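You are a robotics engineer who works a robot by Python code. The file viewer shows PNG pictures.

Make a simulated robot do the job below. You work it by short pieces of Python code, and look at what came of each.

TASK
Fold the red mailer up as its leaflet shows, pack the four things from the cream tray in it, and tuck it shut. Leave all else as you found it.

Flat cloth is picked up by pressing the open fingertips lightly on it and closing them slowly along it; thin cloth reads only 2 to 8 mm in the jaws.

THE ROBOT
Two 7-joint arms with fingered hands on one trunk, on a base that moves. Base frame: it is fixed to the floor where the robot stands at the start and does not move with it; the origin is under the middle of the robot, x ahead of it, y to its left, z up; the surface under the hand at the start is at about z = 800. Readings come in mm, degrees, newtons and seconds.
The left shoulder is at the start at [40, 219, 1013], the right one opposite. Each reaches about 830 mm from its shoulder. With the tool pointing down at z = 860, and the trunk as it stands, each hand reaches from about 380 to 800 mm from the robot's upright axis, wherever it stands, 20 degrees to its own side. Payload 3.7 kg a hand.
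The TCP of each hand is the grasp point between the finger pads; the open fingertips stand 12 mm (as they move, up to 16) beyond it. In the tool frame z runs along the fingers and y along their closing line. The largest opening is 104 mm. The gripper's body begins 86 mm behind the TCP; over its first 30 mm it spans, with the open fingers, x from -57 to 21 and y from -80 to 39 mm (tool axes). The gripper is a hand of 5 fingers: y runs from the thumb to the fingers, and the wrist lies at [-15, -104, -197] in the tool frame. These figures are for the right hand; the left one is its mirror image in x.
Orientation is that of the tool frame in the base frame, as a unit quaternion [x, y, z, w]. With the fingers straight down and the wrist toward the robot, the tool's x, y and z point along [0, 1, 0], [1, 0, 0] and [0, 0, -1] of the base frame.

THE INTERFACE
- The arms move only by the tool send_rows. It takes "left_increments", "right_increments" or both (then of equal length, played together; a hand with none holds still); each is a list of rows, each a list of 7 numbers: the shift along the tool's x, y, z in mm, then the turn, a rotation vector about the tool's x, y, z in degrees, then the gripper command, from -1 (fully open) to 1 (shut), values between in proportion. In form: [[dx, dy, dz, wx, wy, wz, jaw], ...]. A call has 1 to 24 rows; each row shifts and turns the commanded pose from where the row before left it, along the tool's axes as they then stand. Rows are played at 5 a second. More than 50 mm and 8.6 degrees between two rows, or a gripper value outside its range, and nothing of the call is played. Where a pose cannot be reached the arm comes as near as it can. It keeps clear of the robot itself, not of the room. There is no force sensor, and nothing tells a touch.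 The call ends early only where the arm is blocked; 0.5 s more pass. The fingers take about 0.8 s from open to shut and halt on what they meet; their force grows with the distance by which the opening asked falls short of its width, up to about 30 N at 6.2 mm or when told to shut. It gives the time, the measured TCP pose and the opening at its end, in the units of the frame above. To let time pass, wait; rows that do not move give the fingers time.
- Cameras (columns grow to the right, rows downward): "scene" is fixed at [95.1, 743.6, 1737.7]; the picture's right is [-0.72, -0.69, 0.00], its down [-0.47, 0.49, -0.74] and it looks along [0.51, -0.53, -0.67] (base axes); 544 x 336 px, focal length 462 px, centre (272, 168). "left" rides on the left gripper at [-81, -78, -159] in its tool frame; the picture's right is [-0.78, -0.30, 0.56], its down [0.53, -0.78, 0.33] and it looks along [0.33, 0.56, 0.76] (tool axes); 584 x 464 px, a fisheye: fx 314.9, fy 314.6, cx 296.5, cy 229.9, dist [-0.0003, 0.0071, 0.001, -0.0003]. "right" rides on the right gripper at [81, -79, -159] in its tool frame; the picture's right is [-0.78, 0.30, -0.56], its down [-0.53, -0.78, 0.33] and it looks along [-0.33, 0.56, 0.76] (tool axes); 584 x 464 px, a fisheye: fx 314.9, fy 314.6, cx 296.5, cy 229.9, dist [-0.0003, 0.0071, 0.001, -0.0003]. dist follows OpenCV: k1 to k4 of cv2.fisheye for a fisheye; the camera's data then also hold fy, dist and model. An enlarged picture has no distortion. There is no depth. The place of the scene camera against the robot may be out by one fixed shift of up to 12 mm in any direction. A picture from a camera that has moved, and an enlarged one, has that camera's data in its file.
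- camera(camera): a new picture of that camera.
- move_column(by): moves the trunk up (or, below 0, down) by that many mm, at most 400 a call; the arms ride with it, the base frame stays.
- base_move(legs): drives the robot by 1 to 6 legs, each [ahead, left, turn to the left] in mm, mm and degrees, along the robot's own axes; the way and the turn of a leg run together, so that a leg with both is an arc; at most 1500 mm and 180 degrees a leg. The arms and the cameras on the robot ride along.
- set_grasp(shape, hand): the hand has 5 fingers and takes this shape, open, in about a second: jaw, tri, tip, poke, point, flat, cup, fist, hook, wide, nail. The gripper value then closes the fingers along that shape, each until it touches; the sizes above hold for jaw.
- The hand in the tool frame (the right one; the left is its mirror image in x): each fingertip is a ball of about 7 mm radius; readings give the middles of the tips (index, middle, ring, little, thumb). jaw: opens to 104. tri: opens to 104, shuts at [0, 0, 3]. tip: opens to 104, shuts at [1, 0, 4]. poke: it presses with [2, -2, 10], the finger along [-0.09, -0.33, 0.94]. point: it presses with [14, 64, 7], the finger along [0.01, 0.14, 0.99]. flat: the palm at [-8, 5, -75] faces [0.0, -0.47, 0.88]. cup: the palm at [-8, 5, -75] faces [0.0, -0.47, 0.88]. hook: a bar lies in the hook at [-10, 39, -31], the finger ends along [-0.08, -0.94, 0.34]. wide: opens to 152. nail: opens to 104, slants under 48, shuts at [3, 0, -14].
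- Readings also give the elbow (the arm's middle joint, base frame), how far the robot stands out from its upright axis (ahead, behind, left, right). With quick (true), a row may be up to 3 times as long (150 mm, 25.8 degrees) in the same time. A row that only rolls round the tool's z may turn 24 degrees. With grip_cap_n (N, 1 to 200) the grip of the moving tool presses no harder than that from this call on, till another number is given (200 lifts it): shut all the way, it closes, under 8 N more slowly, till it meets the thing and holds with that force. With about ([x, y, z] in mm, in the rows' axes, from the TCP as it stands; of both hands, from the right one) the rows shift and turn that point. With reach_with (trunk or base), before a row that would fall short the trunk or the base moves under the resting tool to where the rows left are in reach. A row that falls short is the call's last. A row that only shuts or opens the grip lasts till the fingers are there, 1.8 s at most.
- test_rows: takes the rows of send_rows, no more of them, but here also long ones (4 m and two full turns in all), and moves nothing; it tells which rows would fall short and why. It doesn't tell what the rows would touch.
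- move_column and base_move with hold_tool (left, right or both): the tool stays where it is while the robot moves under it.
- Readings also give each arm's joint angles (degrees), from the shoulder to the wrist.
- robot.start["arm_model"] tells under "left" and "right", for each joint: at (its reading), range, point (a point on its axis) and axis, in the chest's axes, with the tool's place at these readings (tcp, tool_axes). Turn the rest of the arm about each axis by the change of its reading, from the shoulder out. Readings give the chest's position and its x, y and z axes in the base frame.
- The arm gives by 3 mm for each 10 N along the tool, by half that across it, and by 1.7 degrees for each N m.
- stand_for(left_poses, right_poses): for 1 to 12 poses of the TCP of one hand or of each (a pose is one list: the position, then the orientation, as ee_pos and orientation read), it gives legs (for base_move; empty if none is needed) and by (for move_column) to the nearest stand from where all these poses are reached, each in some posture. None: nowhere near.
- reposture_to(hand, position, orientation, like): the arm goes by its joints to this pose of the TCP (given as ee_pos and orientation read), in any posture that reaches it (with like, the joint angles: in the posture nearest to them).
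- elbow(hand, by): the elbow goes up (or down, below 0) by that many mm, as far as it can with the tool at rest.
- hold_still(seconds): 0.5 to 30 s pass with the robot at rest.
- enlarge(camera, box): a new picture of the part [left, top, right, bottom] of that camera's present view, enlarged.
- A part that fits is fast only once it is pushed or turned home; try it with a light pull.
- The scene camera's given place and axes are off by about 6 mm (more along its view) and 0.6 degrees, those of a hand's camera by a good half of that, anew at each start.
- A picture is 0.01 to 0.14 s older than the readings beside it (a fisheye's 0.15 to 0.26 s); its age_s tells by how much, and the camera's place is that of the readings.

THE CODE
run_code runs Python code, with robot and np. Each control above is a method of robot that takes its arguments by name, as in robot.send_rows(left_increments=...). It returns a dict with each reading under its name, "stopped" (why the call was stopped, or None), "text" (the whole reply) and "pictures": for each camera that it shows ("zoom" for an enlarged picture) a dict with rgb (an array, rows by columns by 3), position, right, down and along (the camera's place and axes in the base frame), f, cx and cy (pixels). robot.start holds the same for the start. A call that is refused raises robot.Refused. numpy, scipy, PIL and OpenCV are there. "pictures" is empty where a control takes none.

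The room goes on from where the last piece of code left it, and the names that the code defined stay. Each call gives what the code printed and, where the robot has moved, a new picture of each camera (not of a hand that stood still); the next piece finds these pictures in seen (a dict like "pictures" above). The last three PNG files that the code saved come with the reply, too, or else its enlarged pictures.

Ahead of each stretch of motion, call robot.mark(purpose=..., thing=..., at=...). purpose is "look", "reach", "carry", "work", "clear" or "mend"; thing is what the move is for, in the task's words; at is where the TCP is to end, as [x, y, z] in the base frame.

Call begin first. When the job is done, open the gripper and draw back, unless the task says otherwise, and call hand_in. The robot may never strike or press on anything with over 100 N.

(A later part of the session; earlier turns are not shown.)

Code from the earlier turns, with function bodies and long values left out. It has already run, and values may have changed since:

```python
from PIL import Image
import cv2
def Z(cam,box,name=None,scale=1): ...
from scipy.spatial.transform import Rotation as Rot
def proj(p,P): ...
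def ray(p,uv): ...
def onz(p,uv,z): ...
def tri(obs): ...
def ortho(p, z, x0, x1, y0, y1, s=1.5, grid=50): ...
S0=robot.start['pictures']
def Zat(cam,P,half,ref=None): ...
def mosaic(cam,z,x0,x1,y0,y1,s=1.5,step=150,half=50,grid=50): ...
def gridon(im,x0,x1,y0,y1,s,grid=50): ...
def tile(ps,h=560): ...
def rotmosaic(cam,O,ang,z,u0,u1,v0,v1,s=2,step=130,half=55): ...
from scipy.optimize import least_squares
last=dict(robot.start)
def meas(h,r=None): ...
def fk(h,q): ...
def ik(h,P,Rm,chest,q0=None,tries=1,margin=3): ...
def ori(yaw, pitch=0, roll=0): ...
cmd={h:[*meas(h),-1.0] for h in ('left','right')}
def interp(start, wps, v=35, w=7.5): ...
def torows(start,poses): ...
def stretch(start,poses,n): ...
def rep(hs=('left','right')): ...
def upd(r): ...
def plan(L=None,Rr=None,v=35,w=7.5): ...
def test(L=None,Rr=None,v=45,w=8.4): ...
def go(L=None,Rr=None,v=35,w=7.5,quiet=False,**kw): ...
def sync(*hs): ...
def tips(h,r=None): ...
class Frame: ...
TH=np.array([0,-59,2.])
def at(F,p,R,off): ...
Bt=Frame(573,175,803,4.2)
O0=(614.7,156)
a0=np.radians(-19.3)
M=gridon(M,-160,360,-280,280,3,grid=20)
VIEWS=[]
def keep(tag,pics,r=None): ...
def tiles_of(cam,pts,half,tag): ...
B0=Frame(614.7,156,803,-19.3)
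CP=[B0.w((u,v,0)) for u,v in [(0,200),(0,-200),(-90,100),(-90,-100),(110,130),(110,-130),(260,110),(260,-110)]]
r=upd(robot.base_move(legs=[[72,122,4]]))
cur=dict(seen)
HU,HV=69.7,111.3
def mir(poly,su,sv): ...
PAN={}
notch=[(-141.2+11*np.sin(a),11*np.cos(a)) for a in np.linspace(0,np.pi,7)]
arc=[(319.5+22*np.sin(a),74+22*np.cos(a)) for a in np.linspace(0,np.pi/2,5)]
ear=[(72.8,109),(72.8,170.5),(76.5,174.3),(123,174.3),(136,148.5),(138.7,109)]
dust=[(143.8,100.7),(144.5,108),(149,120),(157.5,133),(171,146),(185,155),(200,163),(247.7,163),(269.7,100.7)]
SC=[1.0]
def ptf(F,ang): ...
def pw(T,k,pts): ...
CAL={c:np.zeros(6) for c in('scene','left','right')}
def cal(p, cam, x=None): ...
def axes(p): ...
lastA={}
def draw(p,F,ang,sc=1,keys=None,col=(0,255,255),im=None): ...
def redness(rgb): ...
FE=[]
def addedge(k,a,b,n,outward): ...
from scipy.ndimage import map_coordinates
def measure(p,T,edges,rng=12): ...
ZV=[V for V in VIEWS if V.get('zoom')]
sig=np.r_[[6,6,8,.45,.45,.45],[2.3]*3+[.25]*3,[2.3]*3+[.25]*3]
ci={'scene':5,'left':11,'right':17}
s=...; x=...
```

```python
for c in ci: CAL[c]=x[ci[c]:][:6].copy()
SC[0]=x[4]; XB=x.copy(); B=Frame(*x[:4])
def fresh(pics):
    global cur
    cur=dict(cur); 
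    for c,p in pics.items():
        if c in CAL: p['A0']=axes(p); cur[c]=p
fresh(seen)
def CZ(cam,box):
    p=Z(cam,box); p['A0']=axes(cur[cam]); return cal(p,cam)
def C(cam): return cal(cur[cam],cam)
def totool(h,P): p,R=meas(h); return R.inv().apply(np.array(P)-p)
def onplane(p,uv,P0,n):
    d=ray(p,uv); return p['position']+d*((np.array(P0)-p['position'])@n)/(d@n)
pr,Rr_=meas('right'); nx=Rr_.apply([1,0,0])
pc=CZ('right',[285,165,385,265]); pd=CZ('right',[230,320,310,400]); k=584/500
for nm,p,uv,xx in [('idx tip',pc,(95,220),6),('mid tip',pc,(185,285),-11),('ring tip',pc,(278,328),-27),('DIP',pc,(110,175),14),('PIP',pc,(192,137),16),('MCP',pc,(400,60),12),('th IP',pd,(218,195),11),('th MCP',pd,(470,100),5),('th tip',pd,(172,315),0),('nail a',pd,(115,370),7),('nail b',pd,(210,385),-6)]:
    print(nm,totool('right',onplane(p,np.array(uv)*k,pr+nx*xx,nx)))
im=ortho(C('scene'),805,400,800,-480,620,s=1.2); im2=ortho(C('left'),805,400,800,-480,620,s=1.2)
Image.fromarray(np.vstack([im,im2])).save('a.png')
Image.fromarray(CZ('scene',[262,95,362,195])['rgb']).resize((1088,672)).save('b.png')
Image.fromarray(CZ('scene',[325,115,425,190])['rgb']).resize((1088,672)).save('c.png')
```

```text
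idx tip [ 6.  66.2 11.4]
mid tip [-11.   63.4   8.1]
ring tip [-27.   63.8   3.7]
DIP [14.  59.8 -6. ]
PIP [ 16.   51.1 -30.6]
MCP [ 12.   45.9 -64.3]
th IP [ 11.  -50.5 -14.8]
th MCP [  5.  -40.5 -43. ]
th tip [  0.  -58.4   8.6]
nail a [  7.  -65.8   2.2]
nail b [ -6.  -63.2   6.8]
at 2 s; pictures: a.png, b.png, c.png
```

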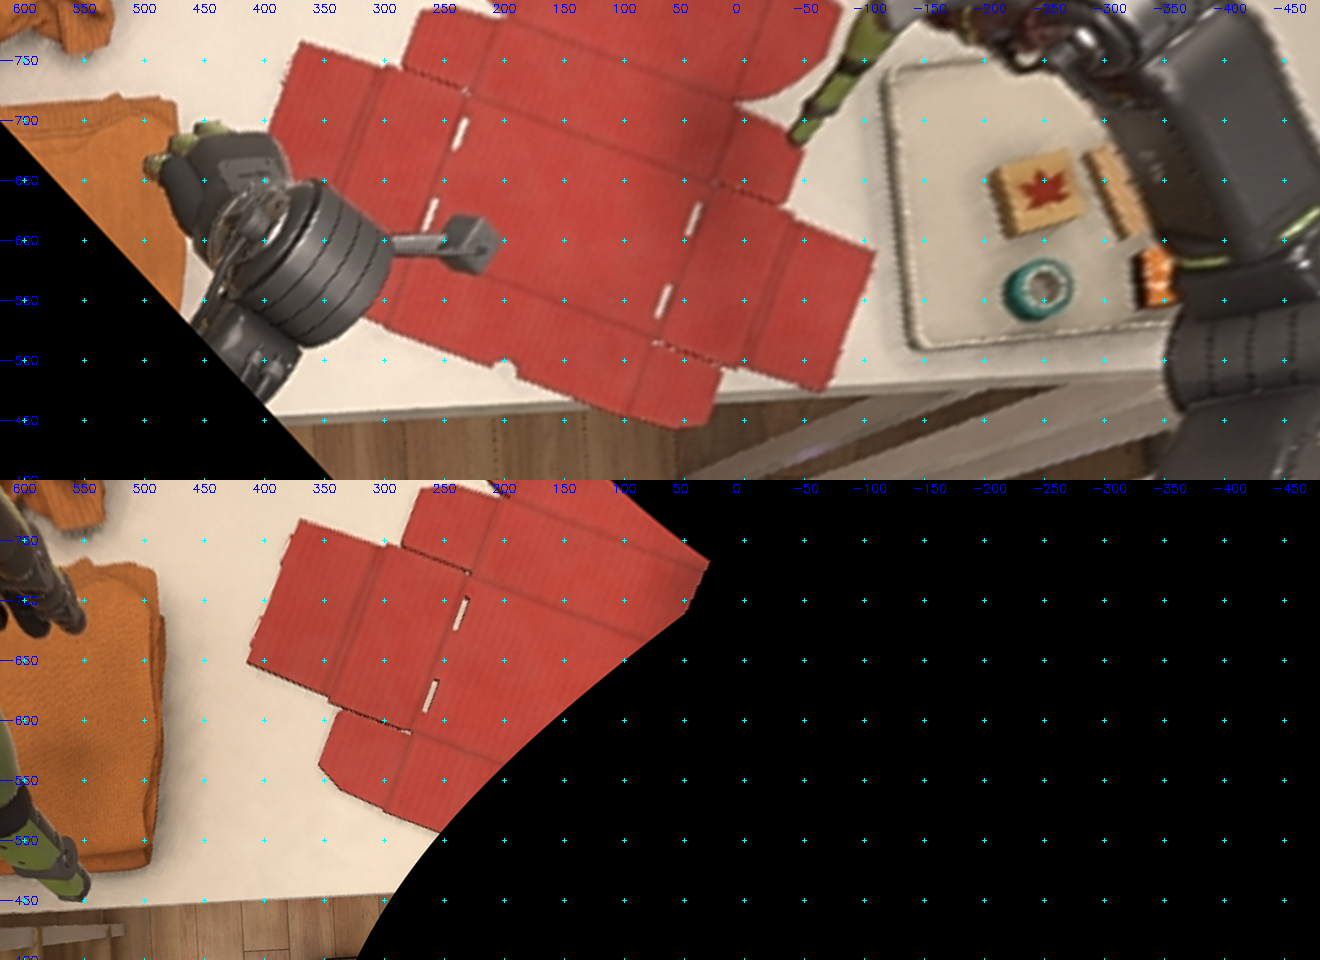

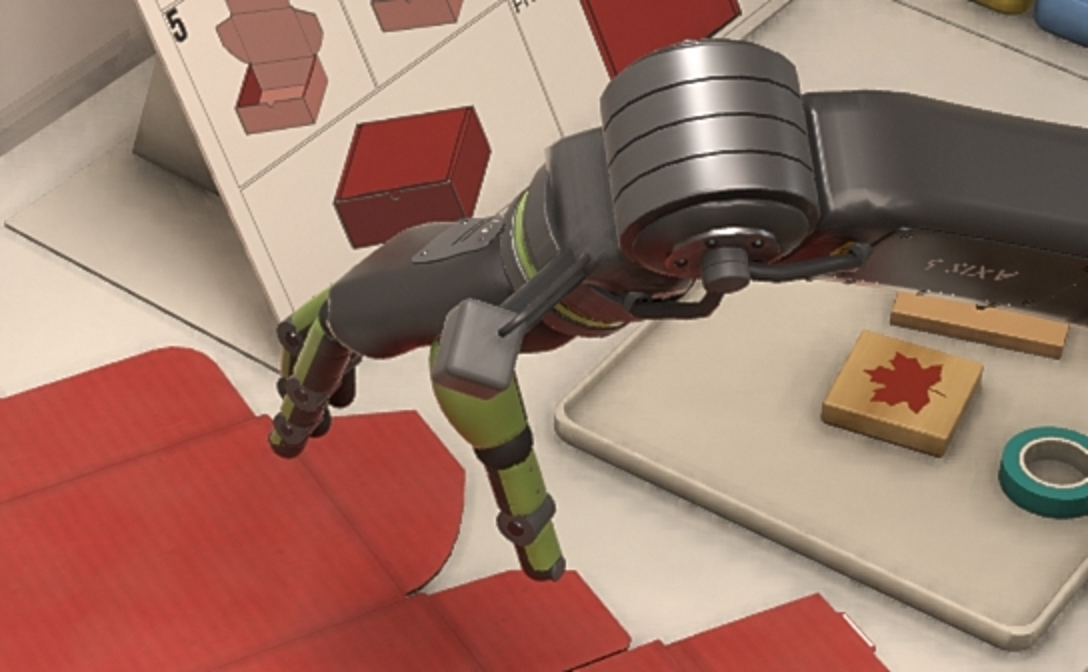

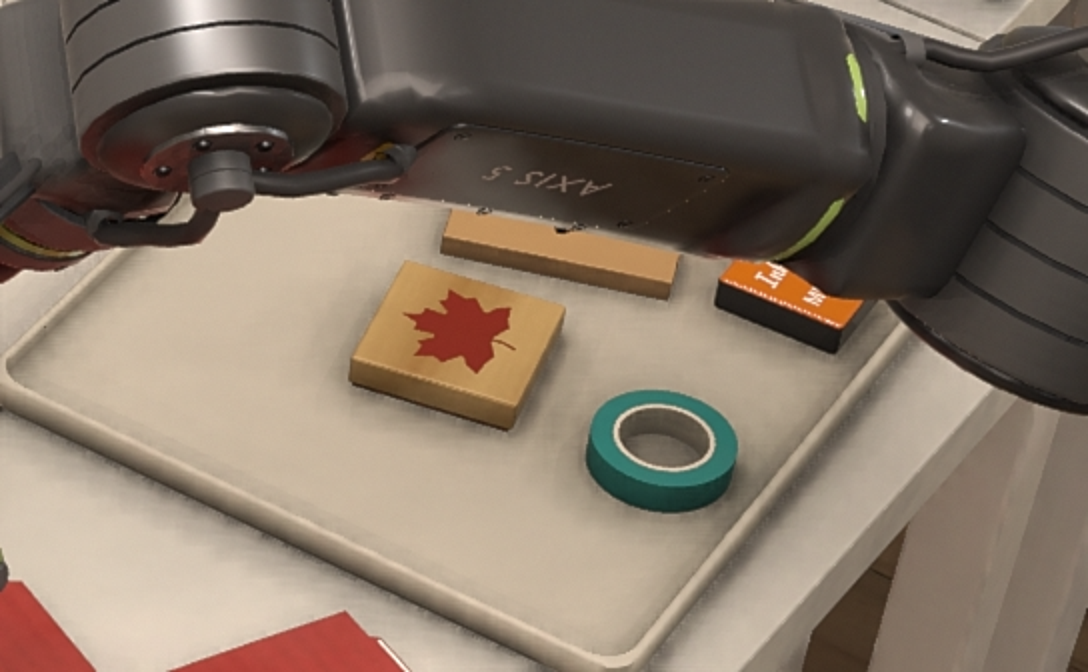

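```python
def RZ(cam,box):
    p=Z(cam,box); p['A0']=axes(cur[cam]); return p
PT=[]  # (cam,pic,world point,uv,sigma mm)
k=584/500
pc=RZ('right',[285,165,385,265]); pd=RZ('right',[230,320,310,400]); t=tips('right')
for p,i,uv in [(pc,0,(100,218)),(pc,1,(185,283)),(pc,2,(278,326)),(pd,4,(172,315))]: PT.append(('right',p,t[i],np.array(uv)*k,1.2))
pa=RZ('left',[220,165,310,255]); pb=RZ('left',[280,320,360,400]); t=tips('left')
for p,i,uv in [(pa,0,(350,238)),(pa,1,(257,308)),(pa,2,(147,358)),(pb,4,(330,335))]: PT.append(('left',p,t[i],np.array(uv)*k,1.2))
p=RZ('scene',[262,95,362,195]); t=tips('right')
for i,uv in [(0,(286,441)),(1,(315,423)),(2,(341,392)),(4,(545,563))]: PT.append(('scene',p,t[i],np.array(uv)/2,1.2))
p=RZ('scene',[325,110,385,170]); t=tips('right',robot.start)
for i,uv in [(0,(326,365)),(1,(370,338)),(2,(411,293)),(4,(742,568))]: PT.append(('scene',p,t[i],np.array(uv)/2,1.2))
p=RZ('scene',[232,235,312,305]); t=tips('left',robot.start)
for i,uv in [(3,(272,312)),(2,(325,316)),(4,(832,578))]: PT.append(('scene',p,t[i],np.array(uv)/2,1.8))
def BA(x,rngs=(6,4),zprior=None):
    ZV=[V for V in VIEWS if V.get('zoom') and V['tag']=='flat0']
    for rng in rngs:
        SC[0]=x[4]; T=ptf(Frame(*x[:4]),{})
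        OB=[(V,measure(cal(V['p'],V['cam'],x[ci[V['cam']]:][:6]),T,FE,rng)) for V in ZV]
        OB=[(V,np.array([o[1] for o in ob]),np.array([o[2] for o in ob]),np.array([o[3] for o in ob]),np.array([o[4] for o in ob])) for V,ob in OB if ob]
        def rp(x): return np.concatenate([(proj(cal(p,c,x[ci[c]:][:6]),P)-uv)*np.linalg.norm(P-p['position'])/p['f']/s_ for c,p,P,uv,s_ in PT])
        def res(x):
            SC[0]=x[4]; T=ptf(Frame(*x[:4]),{}); r=[]
            for V,a,q,nn,k in OB:
                p=cal(V['p'],V['cam'],x[ci[V['cam']]:][:6]); r.append(((proj(p,pw(T,'floor',a))-q)*nn).sum(1)*k/2.0)
            if zprior: r.append([(x[2]-zprior)/0.3])
            return np.concatenate(r+[rp(x),x[5:]/sig])
        s=least_squares(res,x,loss='soft_l1'); x=s.x
    print(len(s.fun),np.std(s.fun[:-60]).round(2)*2,x[:4],round(x[4],4)); print(np.array2string(x[5:].reshape(3,6),precision=2)); print(rp(x))
    for c in ci: CAL[c]=x[ci[c]:][:6].copy()
    SC[0]=x[4]
    return x
XB=BA(XB); B=Frame(*XB[:4])
Bt=Frame(577,178,B.o[2],3.3)
Rh=B.ori(-60,-1); Ph=B.w((32,40,45))
Rp=Bt.ori(45,70); Pp=at(Bt,(-175,-70,5),Rp,TH)
test(L=[(Ph+[-20,60,50],B.ori(-45),-1),(Ph,Rh,-1)],Rr=[((560,20,940),ori(25,30),-1),(Pp,Rp,-1)])
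print(Pp,Ph)
Image.fromarray(draw(C('right'),B,{},2)).save('a.png')
```

```text
756 0.54 [614.5 152.4 805.9 -20.1] 0.9817
[[-3.46 -5.44 22.17 -0.17  0.4   0.5 ]
 [-0.26  2.63  3.11 -0.19  0.34  0.49]
 [ 1.22  3.75 -1.61  0.01  0.04 -0.02]]
[ 1.1  1.1  0.5  0.4  1.5  1.1  2.5 -1.2  0.3  1.5  0.1  1.7 -0.4  2.2 -0.6 -0.4  1.2  0.7 -0.2 -0.1  0.  -0.2 -0.7 -0.4  0.1  0.4 -1.4 -0.  -0.9 -0.4 -0.1
 -0.5  0.5  1.2 -0.   0.8  0.8  0.7]
right hand would fall short: row 7, 8, 9, 10, 11 (row 7: joint 4, 5 at its end (1 is at the shoulder); short by 4.0 mm and 1.0 degrees; another posture of the arm reaches the last pose; with reach_with the robot looks for a place from which the rows are in reach)
left fingertips at the last pose, as now bent (base frame): [[662.0, 120.0, 847.0], [679.0, 122.0, 846.0], [696.0, 124.0, 850.0], [710.0, 129.0, 869.0], [648.0, 236.0, 850.0]]
right fingertips at the last pose, as now bent (base frame): [[429.0, 132.0, 921.0], [443.0, 122.0, 922.0], [453.0, 108.0, 923.0], [452.0, 84.0, 928.0], [406.0, 98.0, 811.0]]
[418.5 111.7 867.1] [658.3 179.  850.9]
at 2 s; pictures: scene, a.png
```

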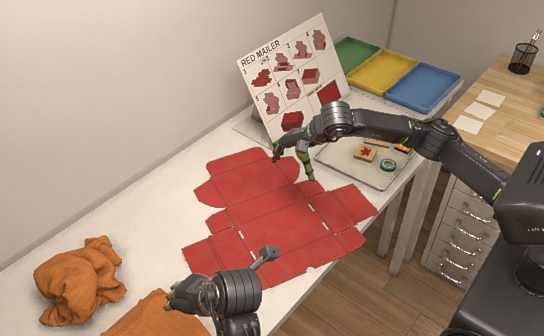

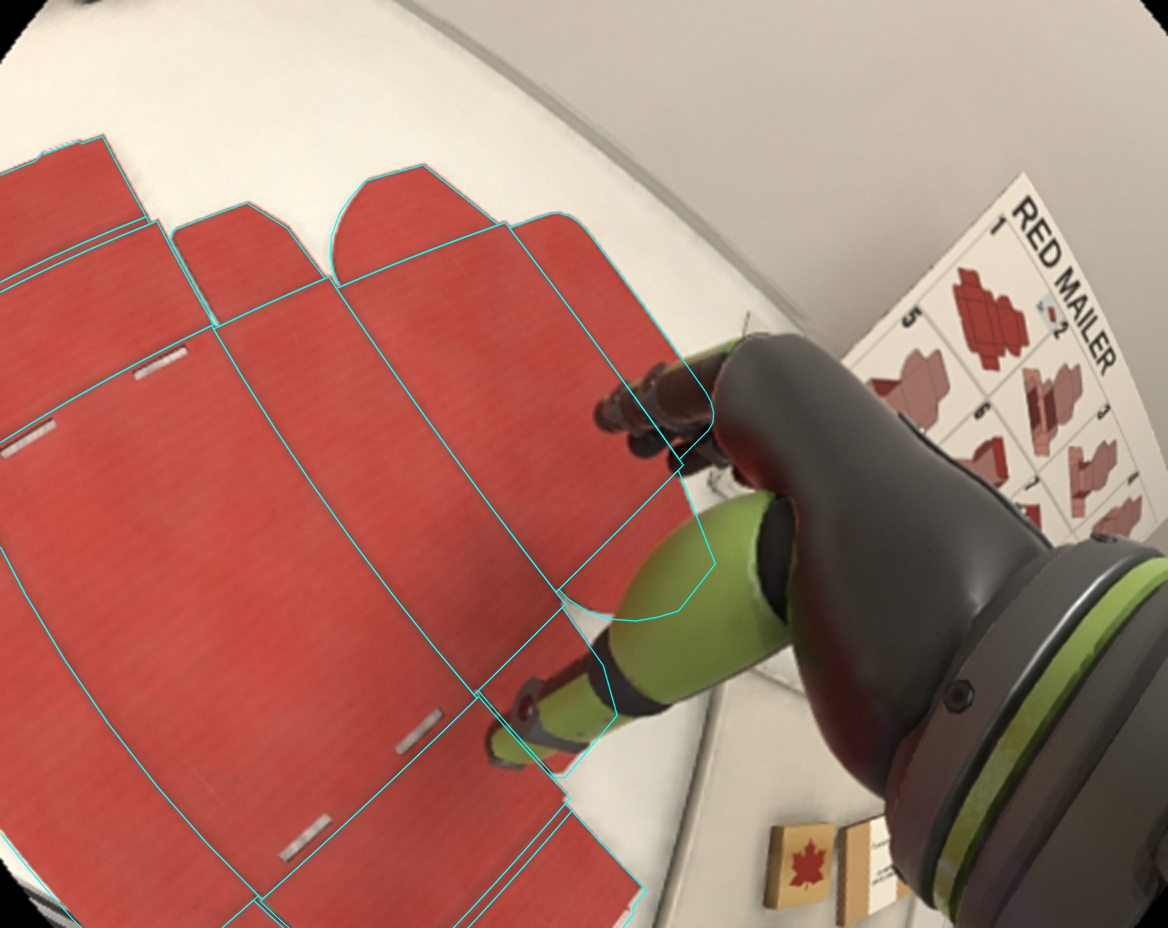

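```python
def chest():
    a=last['chest axes'][0]; return (np.array(last['chest position'],float),np.degrees(np.arctan2(a[1],a[0])))
print(chest())
for nm,p,o in [('pre',(-175,-90,110),(45,55)),('low',(-175,-70,-15),(45,70)),('low2',(-175,-70,-15),(60,70)),('low3',(-130,-70,-15),(60,70)),('top',(-25,-70,60),(55,55)),('scoopB',(105,-174,6),(80,45))]:
    R=Bt.ori(*o); P=at(Bt,p,R,TH)
    for q0 in ([60,40,-50,125,0,-70,40],[40,30,-20,125,20,-70,0]):
        e,q,pts=ik('right',P,R,chest(),q0=q0); print(nm,round(e,1),q.round(),'elbow',pts[3].round(),'wrist',pts[5].round())
```

```text
(array([  69.6,  126.7, 1012.1]), np.float64(3.921928993557745))
pre 52.0 [  93.   70. -100.  141.  -30.  -18.  117.] elbow [ 269. -373. 1015.] wrist [364. -97. 987.]
pre 52.0 [ 76.  70. -81. 141. -13. -16.  97.] elbow [ 265. -373.  985.] wrist [364. -97. 987.]
low 0.0 [-15.  35. -25. 139.  -7.   1.  31.] elbow [  84. -270.  753.] wrist [282. -63. 816.]
low 0.0 [-15.  36. -26. 139.  22.   1.   2.] elbow [  85. -272.  754.] wrist [282. -63. 816.]
low2 0.0 [ -1.  50. -34. 132.   6.  13.  35.] elbow [ 154. -325.  800.] wrist [328. -90. 816.]
low2 0.0 [  3.  53. -40. 132.  25.  14.  17.] elbow [ 167. -335.  814.] wrist [328. -90. 816.]
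low3 0.0 [ 10.  49. -39. 125.   8.  14.  38.] elbow [ 192. -318.  802.] wrist [373. -87. 816.]
low3 0.0 [ 14.  52. -44. 125.  25.  15.  22.] elbow [ 204. -327.  816.] wrist [373. -87. 816.]
top 0.0 [ 60.  52. -67. 117.  21.  -7.  52.] elbow [ 324. -316.  915.] wrist [469. -62. 943.]
top 0.0 [ 26.  19. -15. 117.  67. -47. -23.] elbow [ 280. -179.  751.] wrist [469. -62. 943.]
scoopB 0.0 [ 78.  33. -83.  47. -13.  66.  86.] elbow [ 403. -230.  958.] wrist [ 686. -163.  921.]
scoopB 0.0 [ 58.  12.   1.  47.  88. -90. -75.] elbow [ 400. -137.  864.] wrist [ 686. -163.  921.]
at 2 s; pictures: none, as the robot has not moved
```

```python
def spheres(h,ft=None):
    sx=1 if h=='right' else -1
    ft=np.array(ft if ft is not None else last[h+'_fingertips'],float).copy(); ft[:,0]*=sx
    S=[]
    def chain(pts,rs,nm,n=3):
        for a,b,ra,rb in zip(pts[:-1],pts[1:],rs[:-1],rs[1:]):
            for t in np.linspace(0,1,n+1)[:-1]: S.append((np.array(a)*(1-t)+np.array(b)*t,ra*(1-t)+rb*t,nm))
        S.append((np.array(pts[-1],float),rs[-1],nm))
    for i,nm in enumerate(['index','middle','ring','little']):
        t=ft[i]; m=np.array([[6,-11,-28,-44][i],[32,34,31,24][i],[-72,-70,-74,-82][i]],float); L=[84,90,85,72][i]
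        d=np.linalg.norm(t-m); b=np.sqrt(max(L*L-d*d,0))/2*0.85; e=(t-m)/d; nrm=np.array([0,e[2],-e[1]])
        chain([t,t+(m-t)*0.22+nrm*b*0.6,t+(m-t)*0.52+nrm*b,m],[7,8,9,11],nm)
    t=ft[4]; m=np.array([0,-32,-95.]); d=np.linalg.norm(t-m); e=(t-m)/d; nrm=np.array([0,-e[2],e[1]]); b=np.sqrt(max(104**2-d*d,0))/2*0.8
    chain([t,t+(m-t)*0.22+nrm*b*0.6,t+(m-t)*0.5+nrm*b,t+(m-t)*0.75+nrm*b*0.5,m],[8,10,12,18,20],'thumb')
    for xx in(4,-18,-40): chain([(xx,22,-80),(xx*0.7-5,-30,-112)],[17,22],'palm')
    chain([(-15,-45,-118),(-15,-104,-197)],[38,50],'wrist')
    chain([(81,-79,-159),(30,-85,-170)],[22,12],'camera')
    P=np.array([s[0] for s in S]); P[:,0]*=sx
    return P,np.array([s[1] for s in S]),[s[2] for s in S]
def fkw(h,q):
    cp,ch=chest(); Cm=Rot.from_euler('z',ch,degrees=True).as_matrix(); p,R,pts=fk(h,q)
    return Cm@p+cp,Rot.from_matrix(Cm@R),pts@Cm.T+cp
def jpath(h,q1):
    q0=np.array(last[h+'_joint angles']); S,r,nm=spheres(h)
    for t in np.linspace(0,1,11):
        p,R,pts=fkw(h,q0+(q1-q0)*t); W=p+R.apply(S); i=np.argmin(W[:,2]-r); print(round(t,1),'tcp',p.round(),'lowest',nm[i],(W[i]-[0,0,r[i]]).round(),'elbow',pts[3].round())
Rp=Bt.ori(55,62); Pp=at(Bt,(-170,-85,40),Rp,TH)
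e,q1,pts=ik('right',Pp,Rp,chest(),q0=[20,45,-40,130,25,-10,10]); print(e,q1); jpath('right',q1)
```

```text
9.645773846884877 [ 11.9  58.  -35.3 141.  -11.4  -4.8  65.2]
0.0 tcp [670.  57. 927.] lowest middle [730.  50. 915.] elbow [ 424. -193. 1006.]
0.1 tcp [631. 113. 893.] lowest ring [686.  87. 864.] elbow [ 414. -210.  970.]
0.2 tcp [586. 155. 886.] lowest ring [628. 135. 834.] elbow [ 400. -227.  937.]
0.3 tcp [546. 180. 899.] lowest little [559. 148. 826.] elbow [ 380. -244.  908.]
0.4 tcp [519. 186. 920.] lowest middle [532. 160. 841.] elbow [ 357. -261.  883.]
0.5 tcp [502. 179. 938.] lowest middle [477. 170. 858.] elbow [ 332. -277.  863.]
0.6 tcp [493. 163. 947.] lowest camera [530. -12. 847.] elbow [ 304. -293.  848.]
0.7 tcp [486. 145. 944.] lowest camera [460. -13. 810.] elbow [ 275. -308.  838.]
0.8 tcp [474. 128. 932.] lowest camera [383.  -8. 804.] elbow [ 247. -323.  834.]
0.9 tcp [456. 115. 915.] lowest camera [315.  -5. 829.] elbow [ 219. -336.  836.]
1.0 tcp [432. 105. 896.] lowest thumb [419.  84. 834.] elbow [ 194. -349.  842.]
at 2 s; pictures: none, as the robot has not moved
```

```python
Rh=B.ori(60,-1); Ph=B.w((32,-40,40))
for yw,pt in [(-35,68),(-45,68)]:
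    Rp=Bt.ori(yw,pt); Pp=at(Bt,(-175,70,5),Rp,TH)
    Lp=[((455,380,915),ori(-10,35),-1),(Pp,Rp,-1),(at(Bt,(-175,70,-18),Rp,TH),Rp,-1),(at(Bt,(-125,70,-18),Rp,TH),Rp,-1),(at(Bt,(-110,70,40),Rp,TH),Rp,-1),(at(Bt,(-25,70,55),Bt.ori(yw,55),TH),Bt.ori(yw,55),-1)]
    r=test(L=Lp)
    print(ik('left',Pp,Rp,chest())[:2])
r=test(Rr=[(Ph,Rh,-1),(Bt.w((32,-40,8)),Bt.ori(60,-1),-1)])
```

```text
left hand would fall short: row 4, 5, 6, 7, 8, 9, 10, 11 (row 4: joint 4 at its end (1 is at the shoulder); short by 9.0 mm and 3.0 degrees; another posture of the arm reaches the last pose; with reach_with the robot looks for a place from which the rows are in reach)
left fingertips at the last pose, as now bent (base frame): [[602.0, 204.0, 957.0], [613.0, 218.0, 957.0], [619.0, 234.0, 960.0], [612.0, 256.0, 969.0], [548.0, 246.0, 862.0]]
(np.float64(14.77360375125896), array([-21.3,  33.1, -16.6, 141. ,  29.8,   0.4,  -6. ]))
left hand would fall short: row 4, 5, 6, 7, 8, 9, 10, 11, 12 (row 4: joint 4 at its end (1 is at the shoulder); short by 9.0 mm and 3.0 degrees; another posture of the arm reaches the last pose; with reach_with the robot looks for a place from which the rows are in reach)
left fingertips at the last pose, as now bent (base frame): [[594.0, 196.0, 957.0], [607.0, 207.0, 957.0], [616.0, 222.0, 960.0], [613.0, 244.0, 969.0], [548.0, 245.0, 861.0]]
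(np.float64(2.1829392318852463), array([-21.3,  11. ,   1.6, 141. ,  88.8, -36.9, -61.6]))
right hand would fall short: row 8 (row 8: joint 7 at its end (1 is at the shoulder); short by 20.0 mm and 8.0 degrees; another posture of the arm reaches the last pose; with reach_with the robot looks for a place from which the rows are in reach)
right fingertips at the last pose, as now bent (base frame): [[632.0, 194.0, 811.0], [648.0, 188.0, 810.0], [663.0, 180.0, 814.0], [675.0, 172.0, 833.0], [585.0, 87.0, 814.0]]
at 2 s; pictures: scene
```

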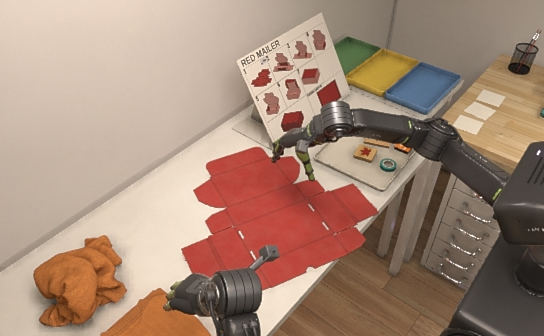

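```python
cp,ch=chest()
for dz in (70,110,150):
    c2=(cp+[0,0,dz],ch); print(dz)
    for nm,h,p,o,off in [('pre','left',(-170,70,5),(-35,66),TH),('low','left',(-125,70,-15),(-35,66),TH),('top','left',(-25,70,55),(-35,50),TH),('hold','right',(32,-40,8),(60,0),(0,0,0)),
        ('scoopB','right',(105,-174,6),(70,45),TH),('scoopL','left',(0,260,6),(-80,45),TH),('pinchL','left',(0,105,50),(-90,0),(0,0,0)),('pinchR','right',(0,-105,50),(90,0),(0,0,0))]:
        R=Bt.ori(*o); e,q,pts=ik(h,at(Bt,p,R,np.array(off)),R,c2,q0=[50,40,-30,100,70,-80,0]); print('  ',nm,round(e,1),q.round(),'elbow',pts[3].round())
```

```text
70
   pre 0.0 [-23.  35. -22. 134.  44.   6. -24.] elbow [ -5. 515. 832.]
   low 0.0 [-13.  35. -26. 125.  45.   8. -22.] elbow [ 40. 519. 821.]
   top 0.0 [ 14.  21. -18. 121.  36. -38.  -5.] elbow [177. 463. 799.]
   hold 0.0 [ 54.  19. -47.  85.  60. -75. -14.] elbow [ 385. -160.  916.]
   scoopB 0.0 [ 47.  16.  -9.  54.  96. -74. -77.] elbow [ 365. -159.  888.]
   scoopL 0.0 [ 37.  30.  -1.  63. 108. -95. -78.] elbow [261. 519. 875.]
   pinchL 0.0 [ 57.  27. -38.  81.  83. -94. -51.] elbow [333. 497. 939.]
   pinchR 0.0 [ 57.  24. -40.  82.  81. -92. -46.] elbow [ 387. -190.  936.]
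110
   pre 0.0 [-21.  38. -28. 127.  42.  16. -23.] elbow [  6. 530. 878.]
   low 0.0 [-11.  38. -32. 118.  43.  17. -20.] elbow [ 50. 529. 866.]
   top 0.0 [ 10.  21. -19. 117.  39. -31. -11.] elbow [156. 461. 833.]
   hold 0.0 [ 51.  18. -48.  82.  58. -71. -16.] elbow [ 374. -159.  940.]
   scoopB 0.0 [ 46.  15.  -8.  47.  96. -74. -84.] elbow [ 363. -152.  924.]
   scoopL 0.0 [ 36.  31.  -6.  58. 111. -93. -86.] elbow [257. 521. 914.]
   pinchL 0.0 [ 53.  27. -39.  80.  81. -90. -55.] elbow [323. 497. 963.]
   pinchR 0.0 [ 54.  24. -41.  81.  79. -88. -50.] elbow [ 377. -191.  960.]
150
   pre 0.0 [-17.  40. -35. 119.  41.  25. -22.] elbow [ 20. 537. 919.]
   low 0.0 [ -8.  38. -39. 110.  41.  25. -17.] elbow [ 61. 531. 906.]
   top 0.0 [  7.  22. -21. 113.  42. -24. -16.] elbow [142. 465. 872.]
   hold 0.0 [ 48.  18. -49.  79.  57. -66. -19.] elbow [ 364. -156.  966.]
   scoopB 0.0 [ 47.  13.  -7.  38.  97. -75. -93.] elbow [ 367. -143.  966.]
   scoopL 0.0 [ 36.  28.  -4.  50. 107. -95. -92.] elbow [263. 507. 948.]
   pinchL 0.0 [ 50.  27. -40.  77.  80. -87. -59.] elbow [314. 494. 988.]
   pinchR 0.0 [ 50.  24. -42.  79.  78. -84. -54.] elbow [ 367. -190.  985.]
at 2 s; pictures: none, as the robot has not moved
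```

```python
robot.mark(purpose='reach',thing='red mailer',at=[631,104,900])
r=upd(robot.move_column(by=110)); sync(); rep()
Rh=B.ori(60,-1); Ph=B.w((32,-40,110))
e,q1,pts=ik('right',Ph,Rh,chest(),q0=[52,25,-45,90,58,-75,0]); print(e,q1); jpath('right',q1)
```

```text
left tcp [ 506.3  491.6 1054.8] err [0. 0. 0.] rot [0. 0. 0.] w 103.4 q [  60   62  -25  114   67 -102   34] elb [ 222  631 1063]
right tcp [ 670.3   59.  1032.2] err [0. 0. 0.] rot [0. 0. 0.] w 103.6 q [  86   26  -64   86 -126   92 -129] elb [ 422 -193 1115]
0.0008481527745721355 [ 59.7  21.7 -46.1  91.3  50.2 -83.4  12.7]
0.0 tcp [ 669.   57. 1036.] lowest middle [ 729.   51. 1024.] elbow [ 424. -193. 1115.]
0.1 tcp [ 635.  161. 1048.] lowest ring [ 695.  145. 1021.] elbow [ 424. -191. 1102.]
0.2 tcp [ 598.  233. 1107.] lowest little [ 650.  209. 1054.] elbow [ 423. -189. 1089.]
0.3 tcp [ 584.  260. 1191.] lowest little [ 616.  225. 1114.] elbow [ 422. -187. 1075.]
0.4 tcp [ 610.  241. 1265.] lowest wrist [ 567.   37. 1136.] elbow [ 420. -185. 1062.]
0.5 tcp [ 666.  195. 1296.] lowest wrist [ 567.   36. 1124.] elbow [ 418. -184. 1049.]
0.6 tcp [ 731.  143. 1268.] lowest camera [ 662.   44. 1093.] elbow [ 414. -182. 1036.]
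0.7 tcp [ 774.  107. 1187.] lowest camera [ 625.   65. 1046.] elbow [ 411. -180. 1023.]
0.8 tcp [ 773.   93. 1081.] lowest camera [ 580.   90. 1029.] elbow [ 406. -179. 1010.]
0.9 tcp [721.  96. 982.] lowest thumb [686.  53. 956.] elbow [ 401. -177.  997.]
1.0 tcp [631. 104. 916.] lowest middle [683. 133. 903.] elbow [ 396. -176.  985.]
at 4 s; pictures: scene, right, left
```

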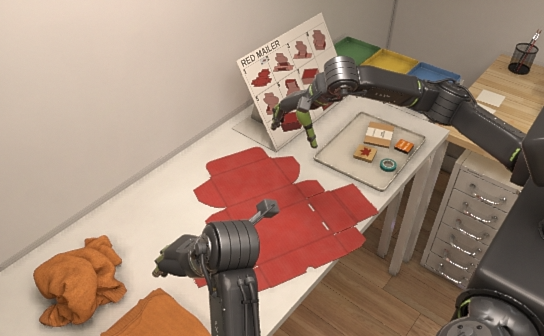

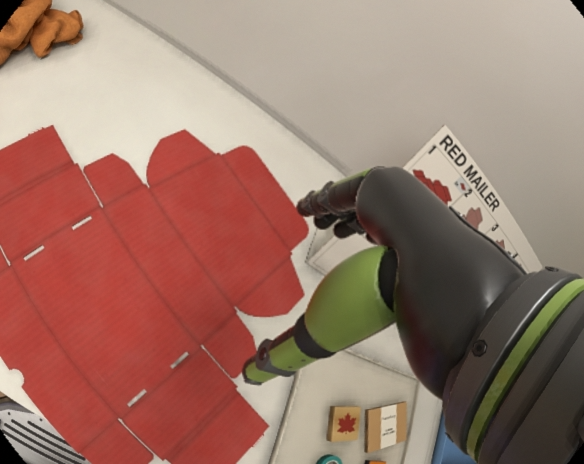

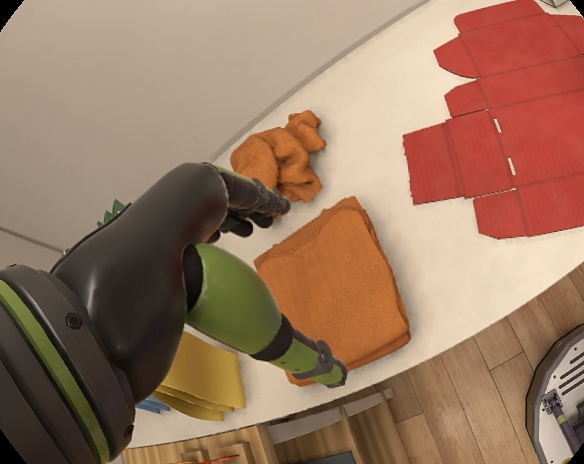

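```python
fresh(seen)
def keepflat(cams):
    for c in cams:
        n0=len(VIEWS); tiles_of(c,CP,80,'flat0')
        for V in VIEWS[n0:]: V['p']['A0']=axes(cur[c])
keepflat(['left','right'])
TRAYPIC=RZ('scene',[325,110,425,185]); TRAYR=RZ('right',[270,340,450,464])
Image.fromarray(TRAYPIC['rgb']).resize((1088,672)).save('a.png')
robot.mark(purpose='reach',thing='red mailer',at=list(map(float,Ph)))
try:
    r=upd(robot.reposture_to(hand='right',position=list(map(float,Ph)),orientation=list(map(float,Rh.as_quat())),like=list(map(float,q1)))); print(r['text'])
    cmd['right']=[Ph,Rh,-1.0]; rep()
except robot.Refused as e: print(e)
```

```text
t: 9.2
left_ee_pos: [506.3, 493.2, 1054.4]
left_orientation: [0.682, 0.731, -0.002, 0.001]
left_grip_width: 103.4
left_shape: jaw
left_fingertips: [[-6.5, 58.2, 3.5], [11.0, 58.9, 4.4], [27.8, 59.1, -0.5], [42.9, 57.2, -18.4], [0.0, -59.5, 2.2]]
left_joint angles: [60.7, 61.5, -24.8, 114.1, 66.6, -101.7, 33.6]
left_elbow: [220.9, 628.5, 1062.5]
right_ee_pos: [630.4, 103.7, 914.5]
right_orientation: [0.422, 0.907, -0.009, -0.004]
right_grip_width: 103.6
right_shape: jaw
right_fingertips: [[6.2, 57.8, 3.3], [-10.7, 59.0, 4.9], [-27.5, 58.9, -0.1], [-42.6, 57.1, -19.2], [-0.4, -58.6, 2.0]]
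right_joint angles: [59.7, 21.6, -45.6, 91.4, 50.1, -83.9, 12.4]
right_elbow: [394.1, -176.8, 983.2]
trunk travel left (down, up): [-360.0, 111.0]
robot x, y, heading: [66.8, 127.1, 3.8]
stands out: [643.0, 367.0, 573.0, 398.0]
chest position: [69.6, 126.9, 1122.9]
chest axes: [[0.9977, 0.0683, -0.0021], [-0.0683, 0.9977, -0.0012], [0.002, 0.0013, 1.0]]
left tcp [ 506.3  493.2 1054.4] err [ 0.   1.6 -0.4] rot [0. 0. 0.] w 103.4 q [  61   62  -25  114   67 -102   34] elb [ 221  628 1062]
right tcp [630.4 103.7 914.5] err [-0.4 -0.2 -1.4] rot [-0.1  0.1  0.2] w 103.6 q [ 60  22 -46  91  50 -84  12] elb [ 394 -177  983]
at 9 s; pictures: scene, right, a.png
```

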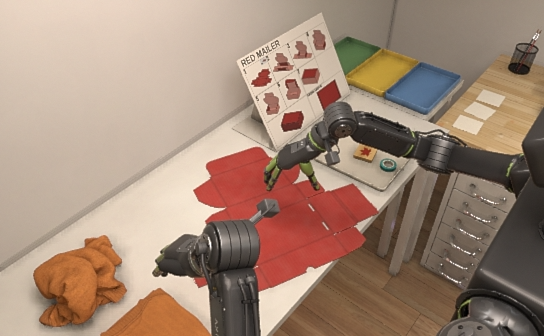

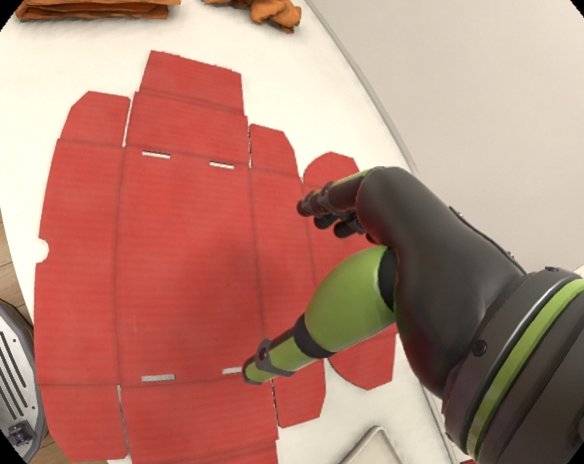

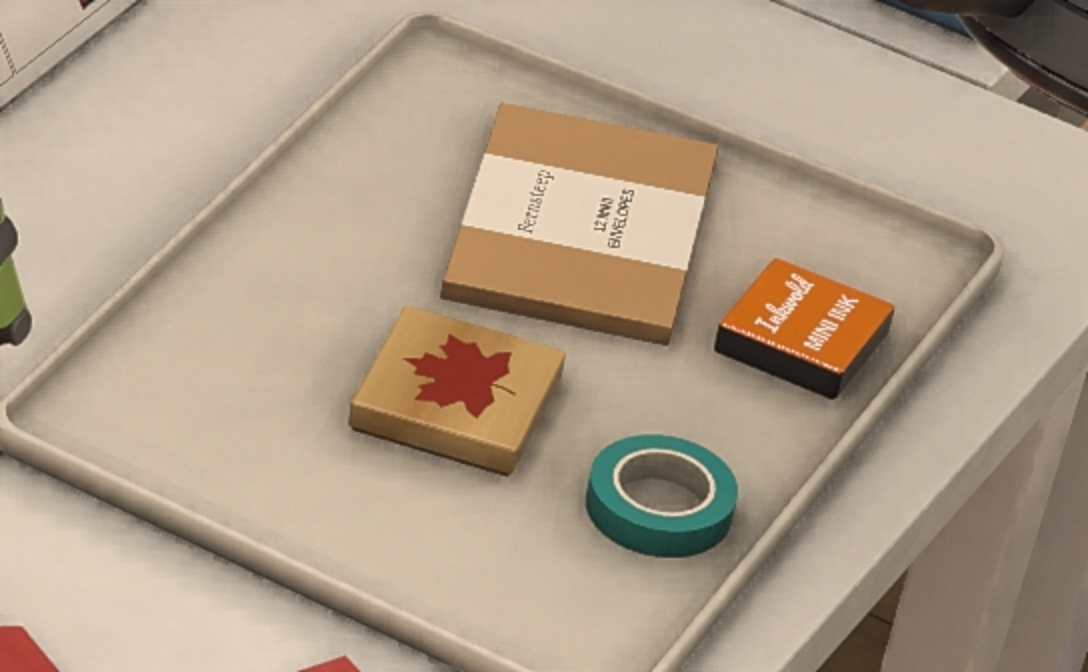

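```python
fresh(seen); keepflat(['right'])
p=RZ('scene',[255,140,335,200]); im=cv2.resize(p['rgb'],None,fx=2,fy=2,interpolation=cv2.INTER_CUBIC)
XB=BA(XB); B=Frame(*XB[:4])
q=cal(p,'scene')
for t in tips('right'): cv2.circle(im,tuple(int(x) for x in proj(q,t)*2),int(14*q['f']/np.linalg.norm(t-q['position'])),(0,255,255),1)
Image.fromarray(im).save('a.png')
Bt=Frame(575,178,B.o[2],3.3)
Rp=Bt.ori(-35,66); Pp=at(Bt,(-170,70,10),Rp,TH)
r=test(L=[((455,330,925),ori(-20,45),-1),(Pp,Rp,-1),(at(Bt,(-170,70,-18),Rp,TH),Rp,-1),(at(Bt,(-125,70,-18),Rp,TH),Rp,-1),(at(Bt,(-110,70,40),Rp,TH),Rp,-1),(at(Bt,(-25,70,55),Bt.ori(-35,55),TH),Bt.ori(-35,55),-1)])
r=test(Rr=[(B.w((32,-40,10)),B.ori(60,-1),-1),(Bt.w((32,-40,10)),Bt.ori(60,-1),-1)])
```

```text
1196 0.8 [615.4 152.2 803.1 -20. ] 0.9881
[[-2.34 -6.5  16.68 -0.24  0.31  0.47]
 [-1.65  4.34  5.63 -0.07  0.65  0.43]
 [ 1.52  2.89 -2.15 -0.15  0.22 -0.24]]
[ 0.3  1.3 -0.4  0.6  0.5  1.3  1.5 -1.2  0.5  0.3  0.   0.6 -0.6  1.2  0.2 -0.5  1.8  0.5  0.4 -0.3  0.6 -0.3 -0.6 -0.7  0.2  0.4 -1.2 -0.  -0.8 -0.4 -0.4
 -0.7  0.8  0.4  0.3  0.1  0.7 -0.2]
left hand would fall short: row 5, 6, 7, 8, 9, 10, 11 (row 5: joint 4 at its end (1 is at the shoulder); short by 17.0 mm and 4.0 degrees; another posture of the arm reaches the last pose; with reach_with the robot looks for a place from which the rows are in reach)
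left fingertips at the last pose, as now bent (base frame): [[599.0, 206.0, 954.0], [609.0, 220.0, 954.0], [616.0, 235.0, 957.0], [609.0, 257.0, 966.0], [545.0, 247.0, 859.0]]
every row is in reach
right fingertips at the last pose, as now bent (base frame): [[630.0, 194.0, 809.0], [646.0, 188.0, 808.0], [661.0, 180.0, 812.0], [673.0, 172.0, 831.0], [583.0, 87.0, 812.0]]
at 9 s; pictures: scene, a.png
```

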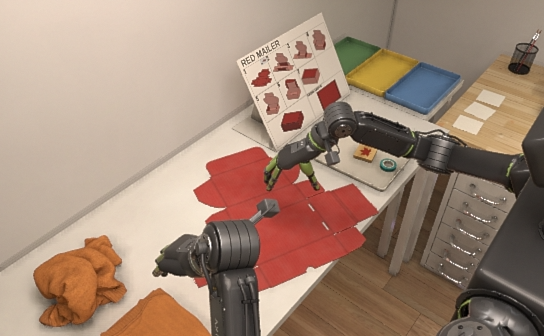

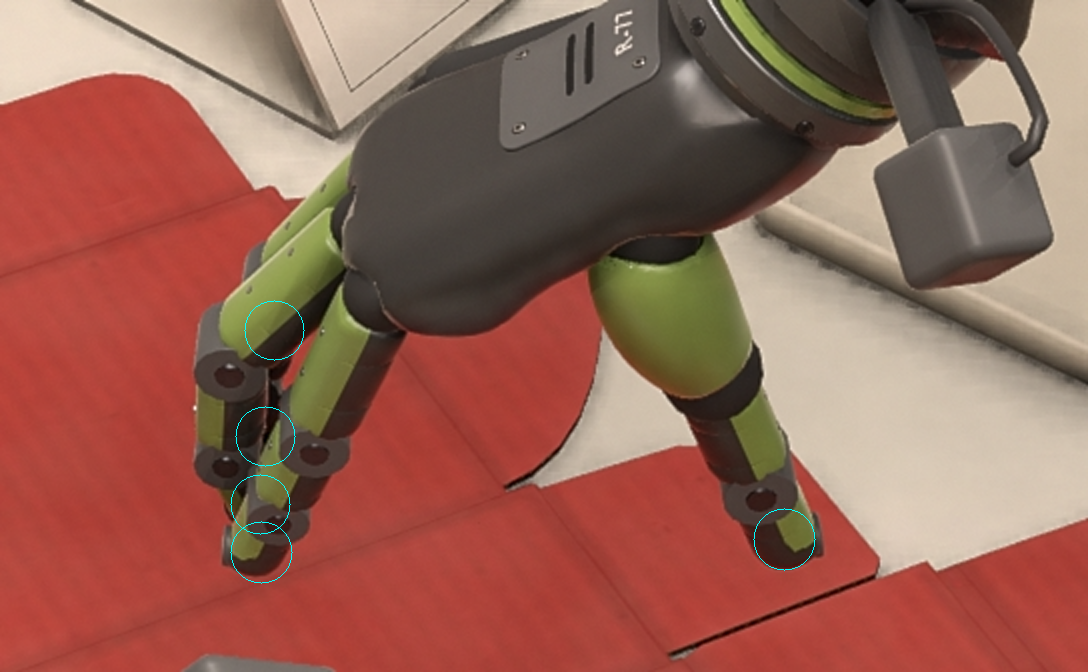

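```python
Lp=[((430,400,915),ori(-15,20),-1),((415,310,875),ori(-27,45),-1),(Pp,Rp,-1)]
r=test(L=Lp+[(at(Bt,(-170,70,-18),Rp,TH),Rp,-1),(at(Bt,(-125,70,-18),Rp,TH),Rp,-1),(at(Bt,(-110,70,40),Rp,TH),Rp,-1),(at(Bt,(-25,70,55),Bt.ori(-35,55),TH),Bt.ori(-35,55),-1)])
if 'every row' in r['text']:
    robot.mark(purpose='reach',thing='red mailer',at=list(map(float,B.w((32,-40,8.5)))))
    go(L=Lp,Rr=[(B.w((32,-40,25)),B.ori(60,-1),-1,5),(B.w((32,-40,8.5)),B.ori(60,-1),-1,4)])
    print(np.array(last['right_fingertips'])); print(B.b(tips('right')))
```

```text
left hand would fall short: row 5, 6, 7, 8, 9, 10 (row 5: joint 4 at its end (1 is at the shoulder); short by 17.0 mm and 3.0 degrees; another posture of the arm reaches the last pose; with reach_with the robot looks for a place from which the rows are in reach)
left fingertips at the last pose, as now bent (base frame): [[599.0, 206.0, 954.0], [609.0, 220.0, 954.0], [616.0, 236.0, 957.0], [609.0, 257.0, 966.0], [545.0, 247.0, 859.0]]
at 9 s; pictures: scene
```

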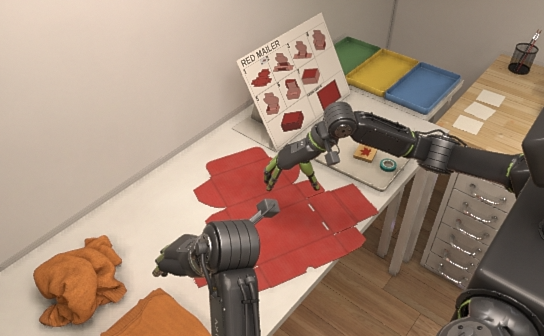

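```python
Lp=[((535,420,920),ori(-15,25),-1),((490,315,885),ori(-27,50),-1),(Pp,Rp,-1)]
r=test(L=Lp+[(at(Bt,(-170,70,-18),Rp,TH),Rp,-1),(at(Bt,(-125,70,-18),Rp,TH),Rp,-1),(at(Bt,(-110,70,40),Rp,TH),Rp,-1),(at(Bt,(-25,70,55),Bt.ori(-35,55),TH),Bt.ori(-35,55),-1)])
if 'every row' in r['text']:
    robot.mark(purpose='reach',thing='red mailer',at=list(map(float,B.w((32,-40,8.5)))))
    go(L=Lp,Rr=[(B.w((32,-40,25)),B.ori(60,-1),-1,5),(B.w((32,-40,8.5)),B.ori(60,-1),-1,4)])
    print(np.array(last['right_fingertips'])); print(B.b(tips('right')))
```

```text
every row is in reach
left fingertips at the last pose, as now bent (base frame): [[599.0, 206.0, 954.0], [609.0, 220.0, 954.0], [616.0, 235.0, 957.0], [609.0, 257.0, 966.0], [545.0, 247.0, 859.0]]
left tcp [417.4 229.2 870.4] err [-2.7  2.8  2.6] rot [0.3 0.3 0.1] w 103.4 q [-26  30 -19 128   0  11  16] elb [-24 493 867]
right tcp [632.6 103.7 814.6] err [0.8 0.1 3. ] rot [ 0.3 -0.5 -0. ] w 103.5 q [ 50  22 -48  88  44 -71   9] elb [ 364 -178  940]
[[  6.2  57.8   3.3]
 [-10.7  59.    4.9]
 [-27.5  58.9  -0.1]
 [-42.6  57.1 -19.2]
 [ -0.4 -58.6   2. ]]
[[ 56.3  13.5   7.7]
 [ 71.5   6.    6.2]
 [ 86.   -2.4  11.2]
 [ 98.3 -11.4  30.3]
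 [  3.7 -90.6  10. ]]
at 12 s; pictures: scene, right, left
```

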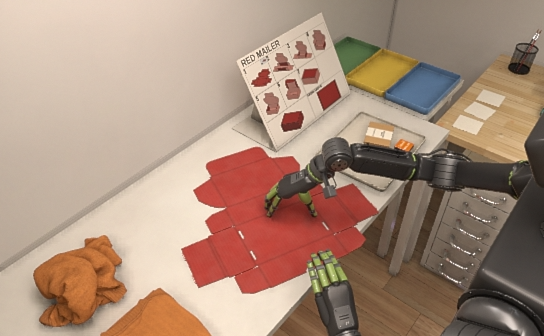

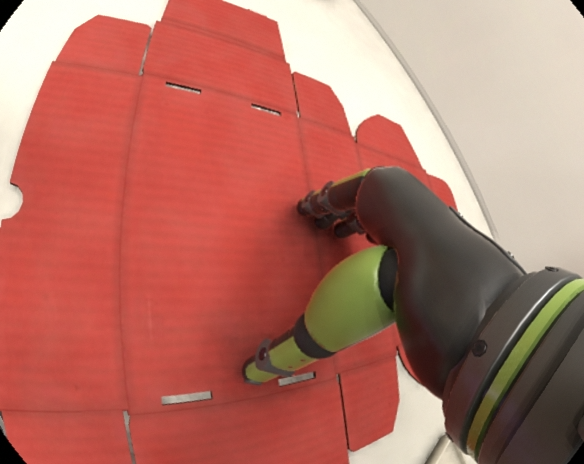

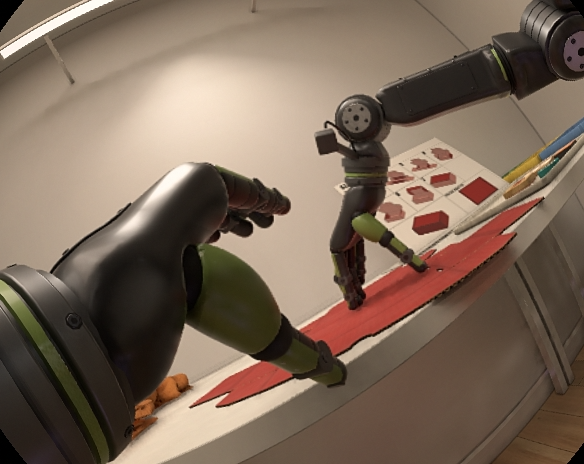

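```python
fresh(seen)
def circles(im,q,sc,hs=('left','right'),col=(0,255,0)):
    for h in hs:
        for t in tips(h):
            uv=proj(q,t)*sc
            if np.abs(uv).max()<5000: cv2.circle(im,tuple(int(x) for x in uv),int(7*sc*q['f']/np.linalg.norm(t-q['position'])),col,1)
    return im
q=CZ('left',[325,215,450,330]); Image.fromarray(circles(draw(q,B,{},2),q,2)).save('a.png')
q=CZ('left',[330,270,385,325]); q2=CZ('left',[395,235,450,290]); Image.fromarray(tile([q,q2])).save('b.png')
```

```text
at 12 s; pictures: a.png, b.png
```

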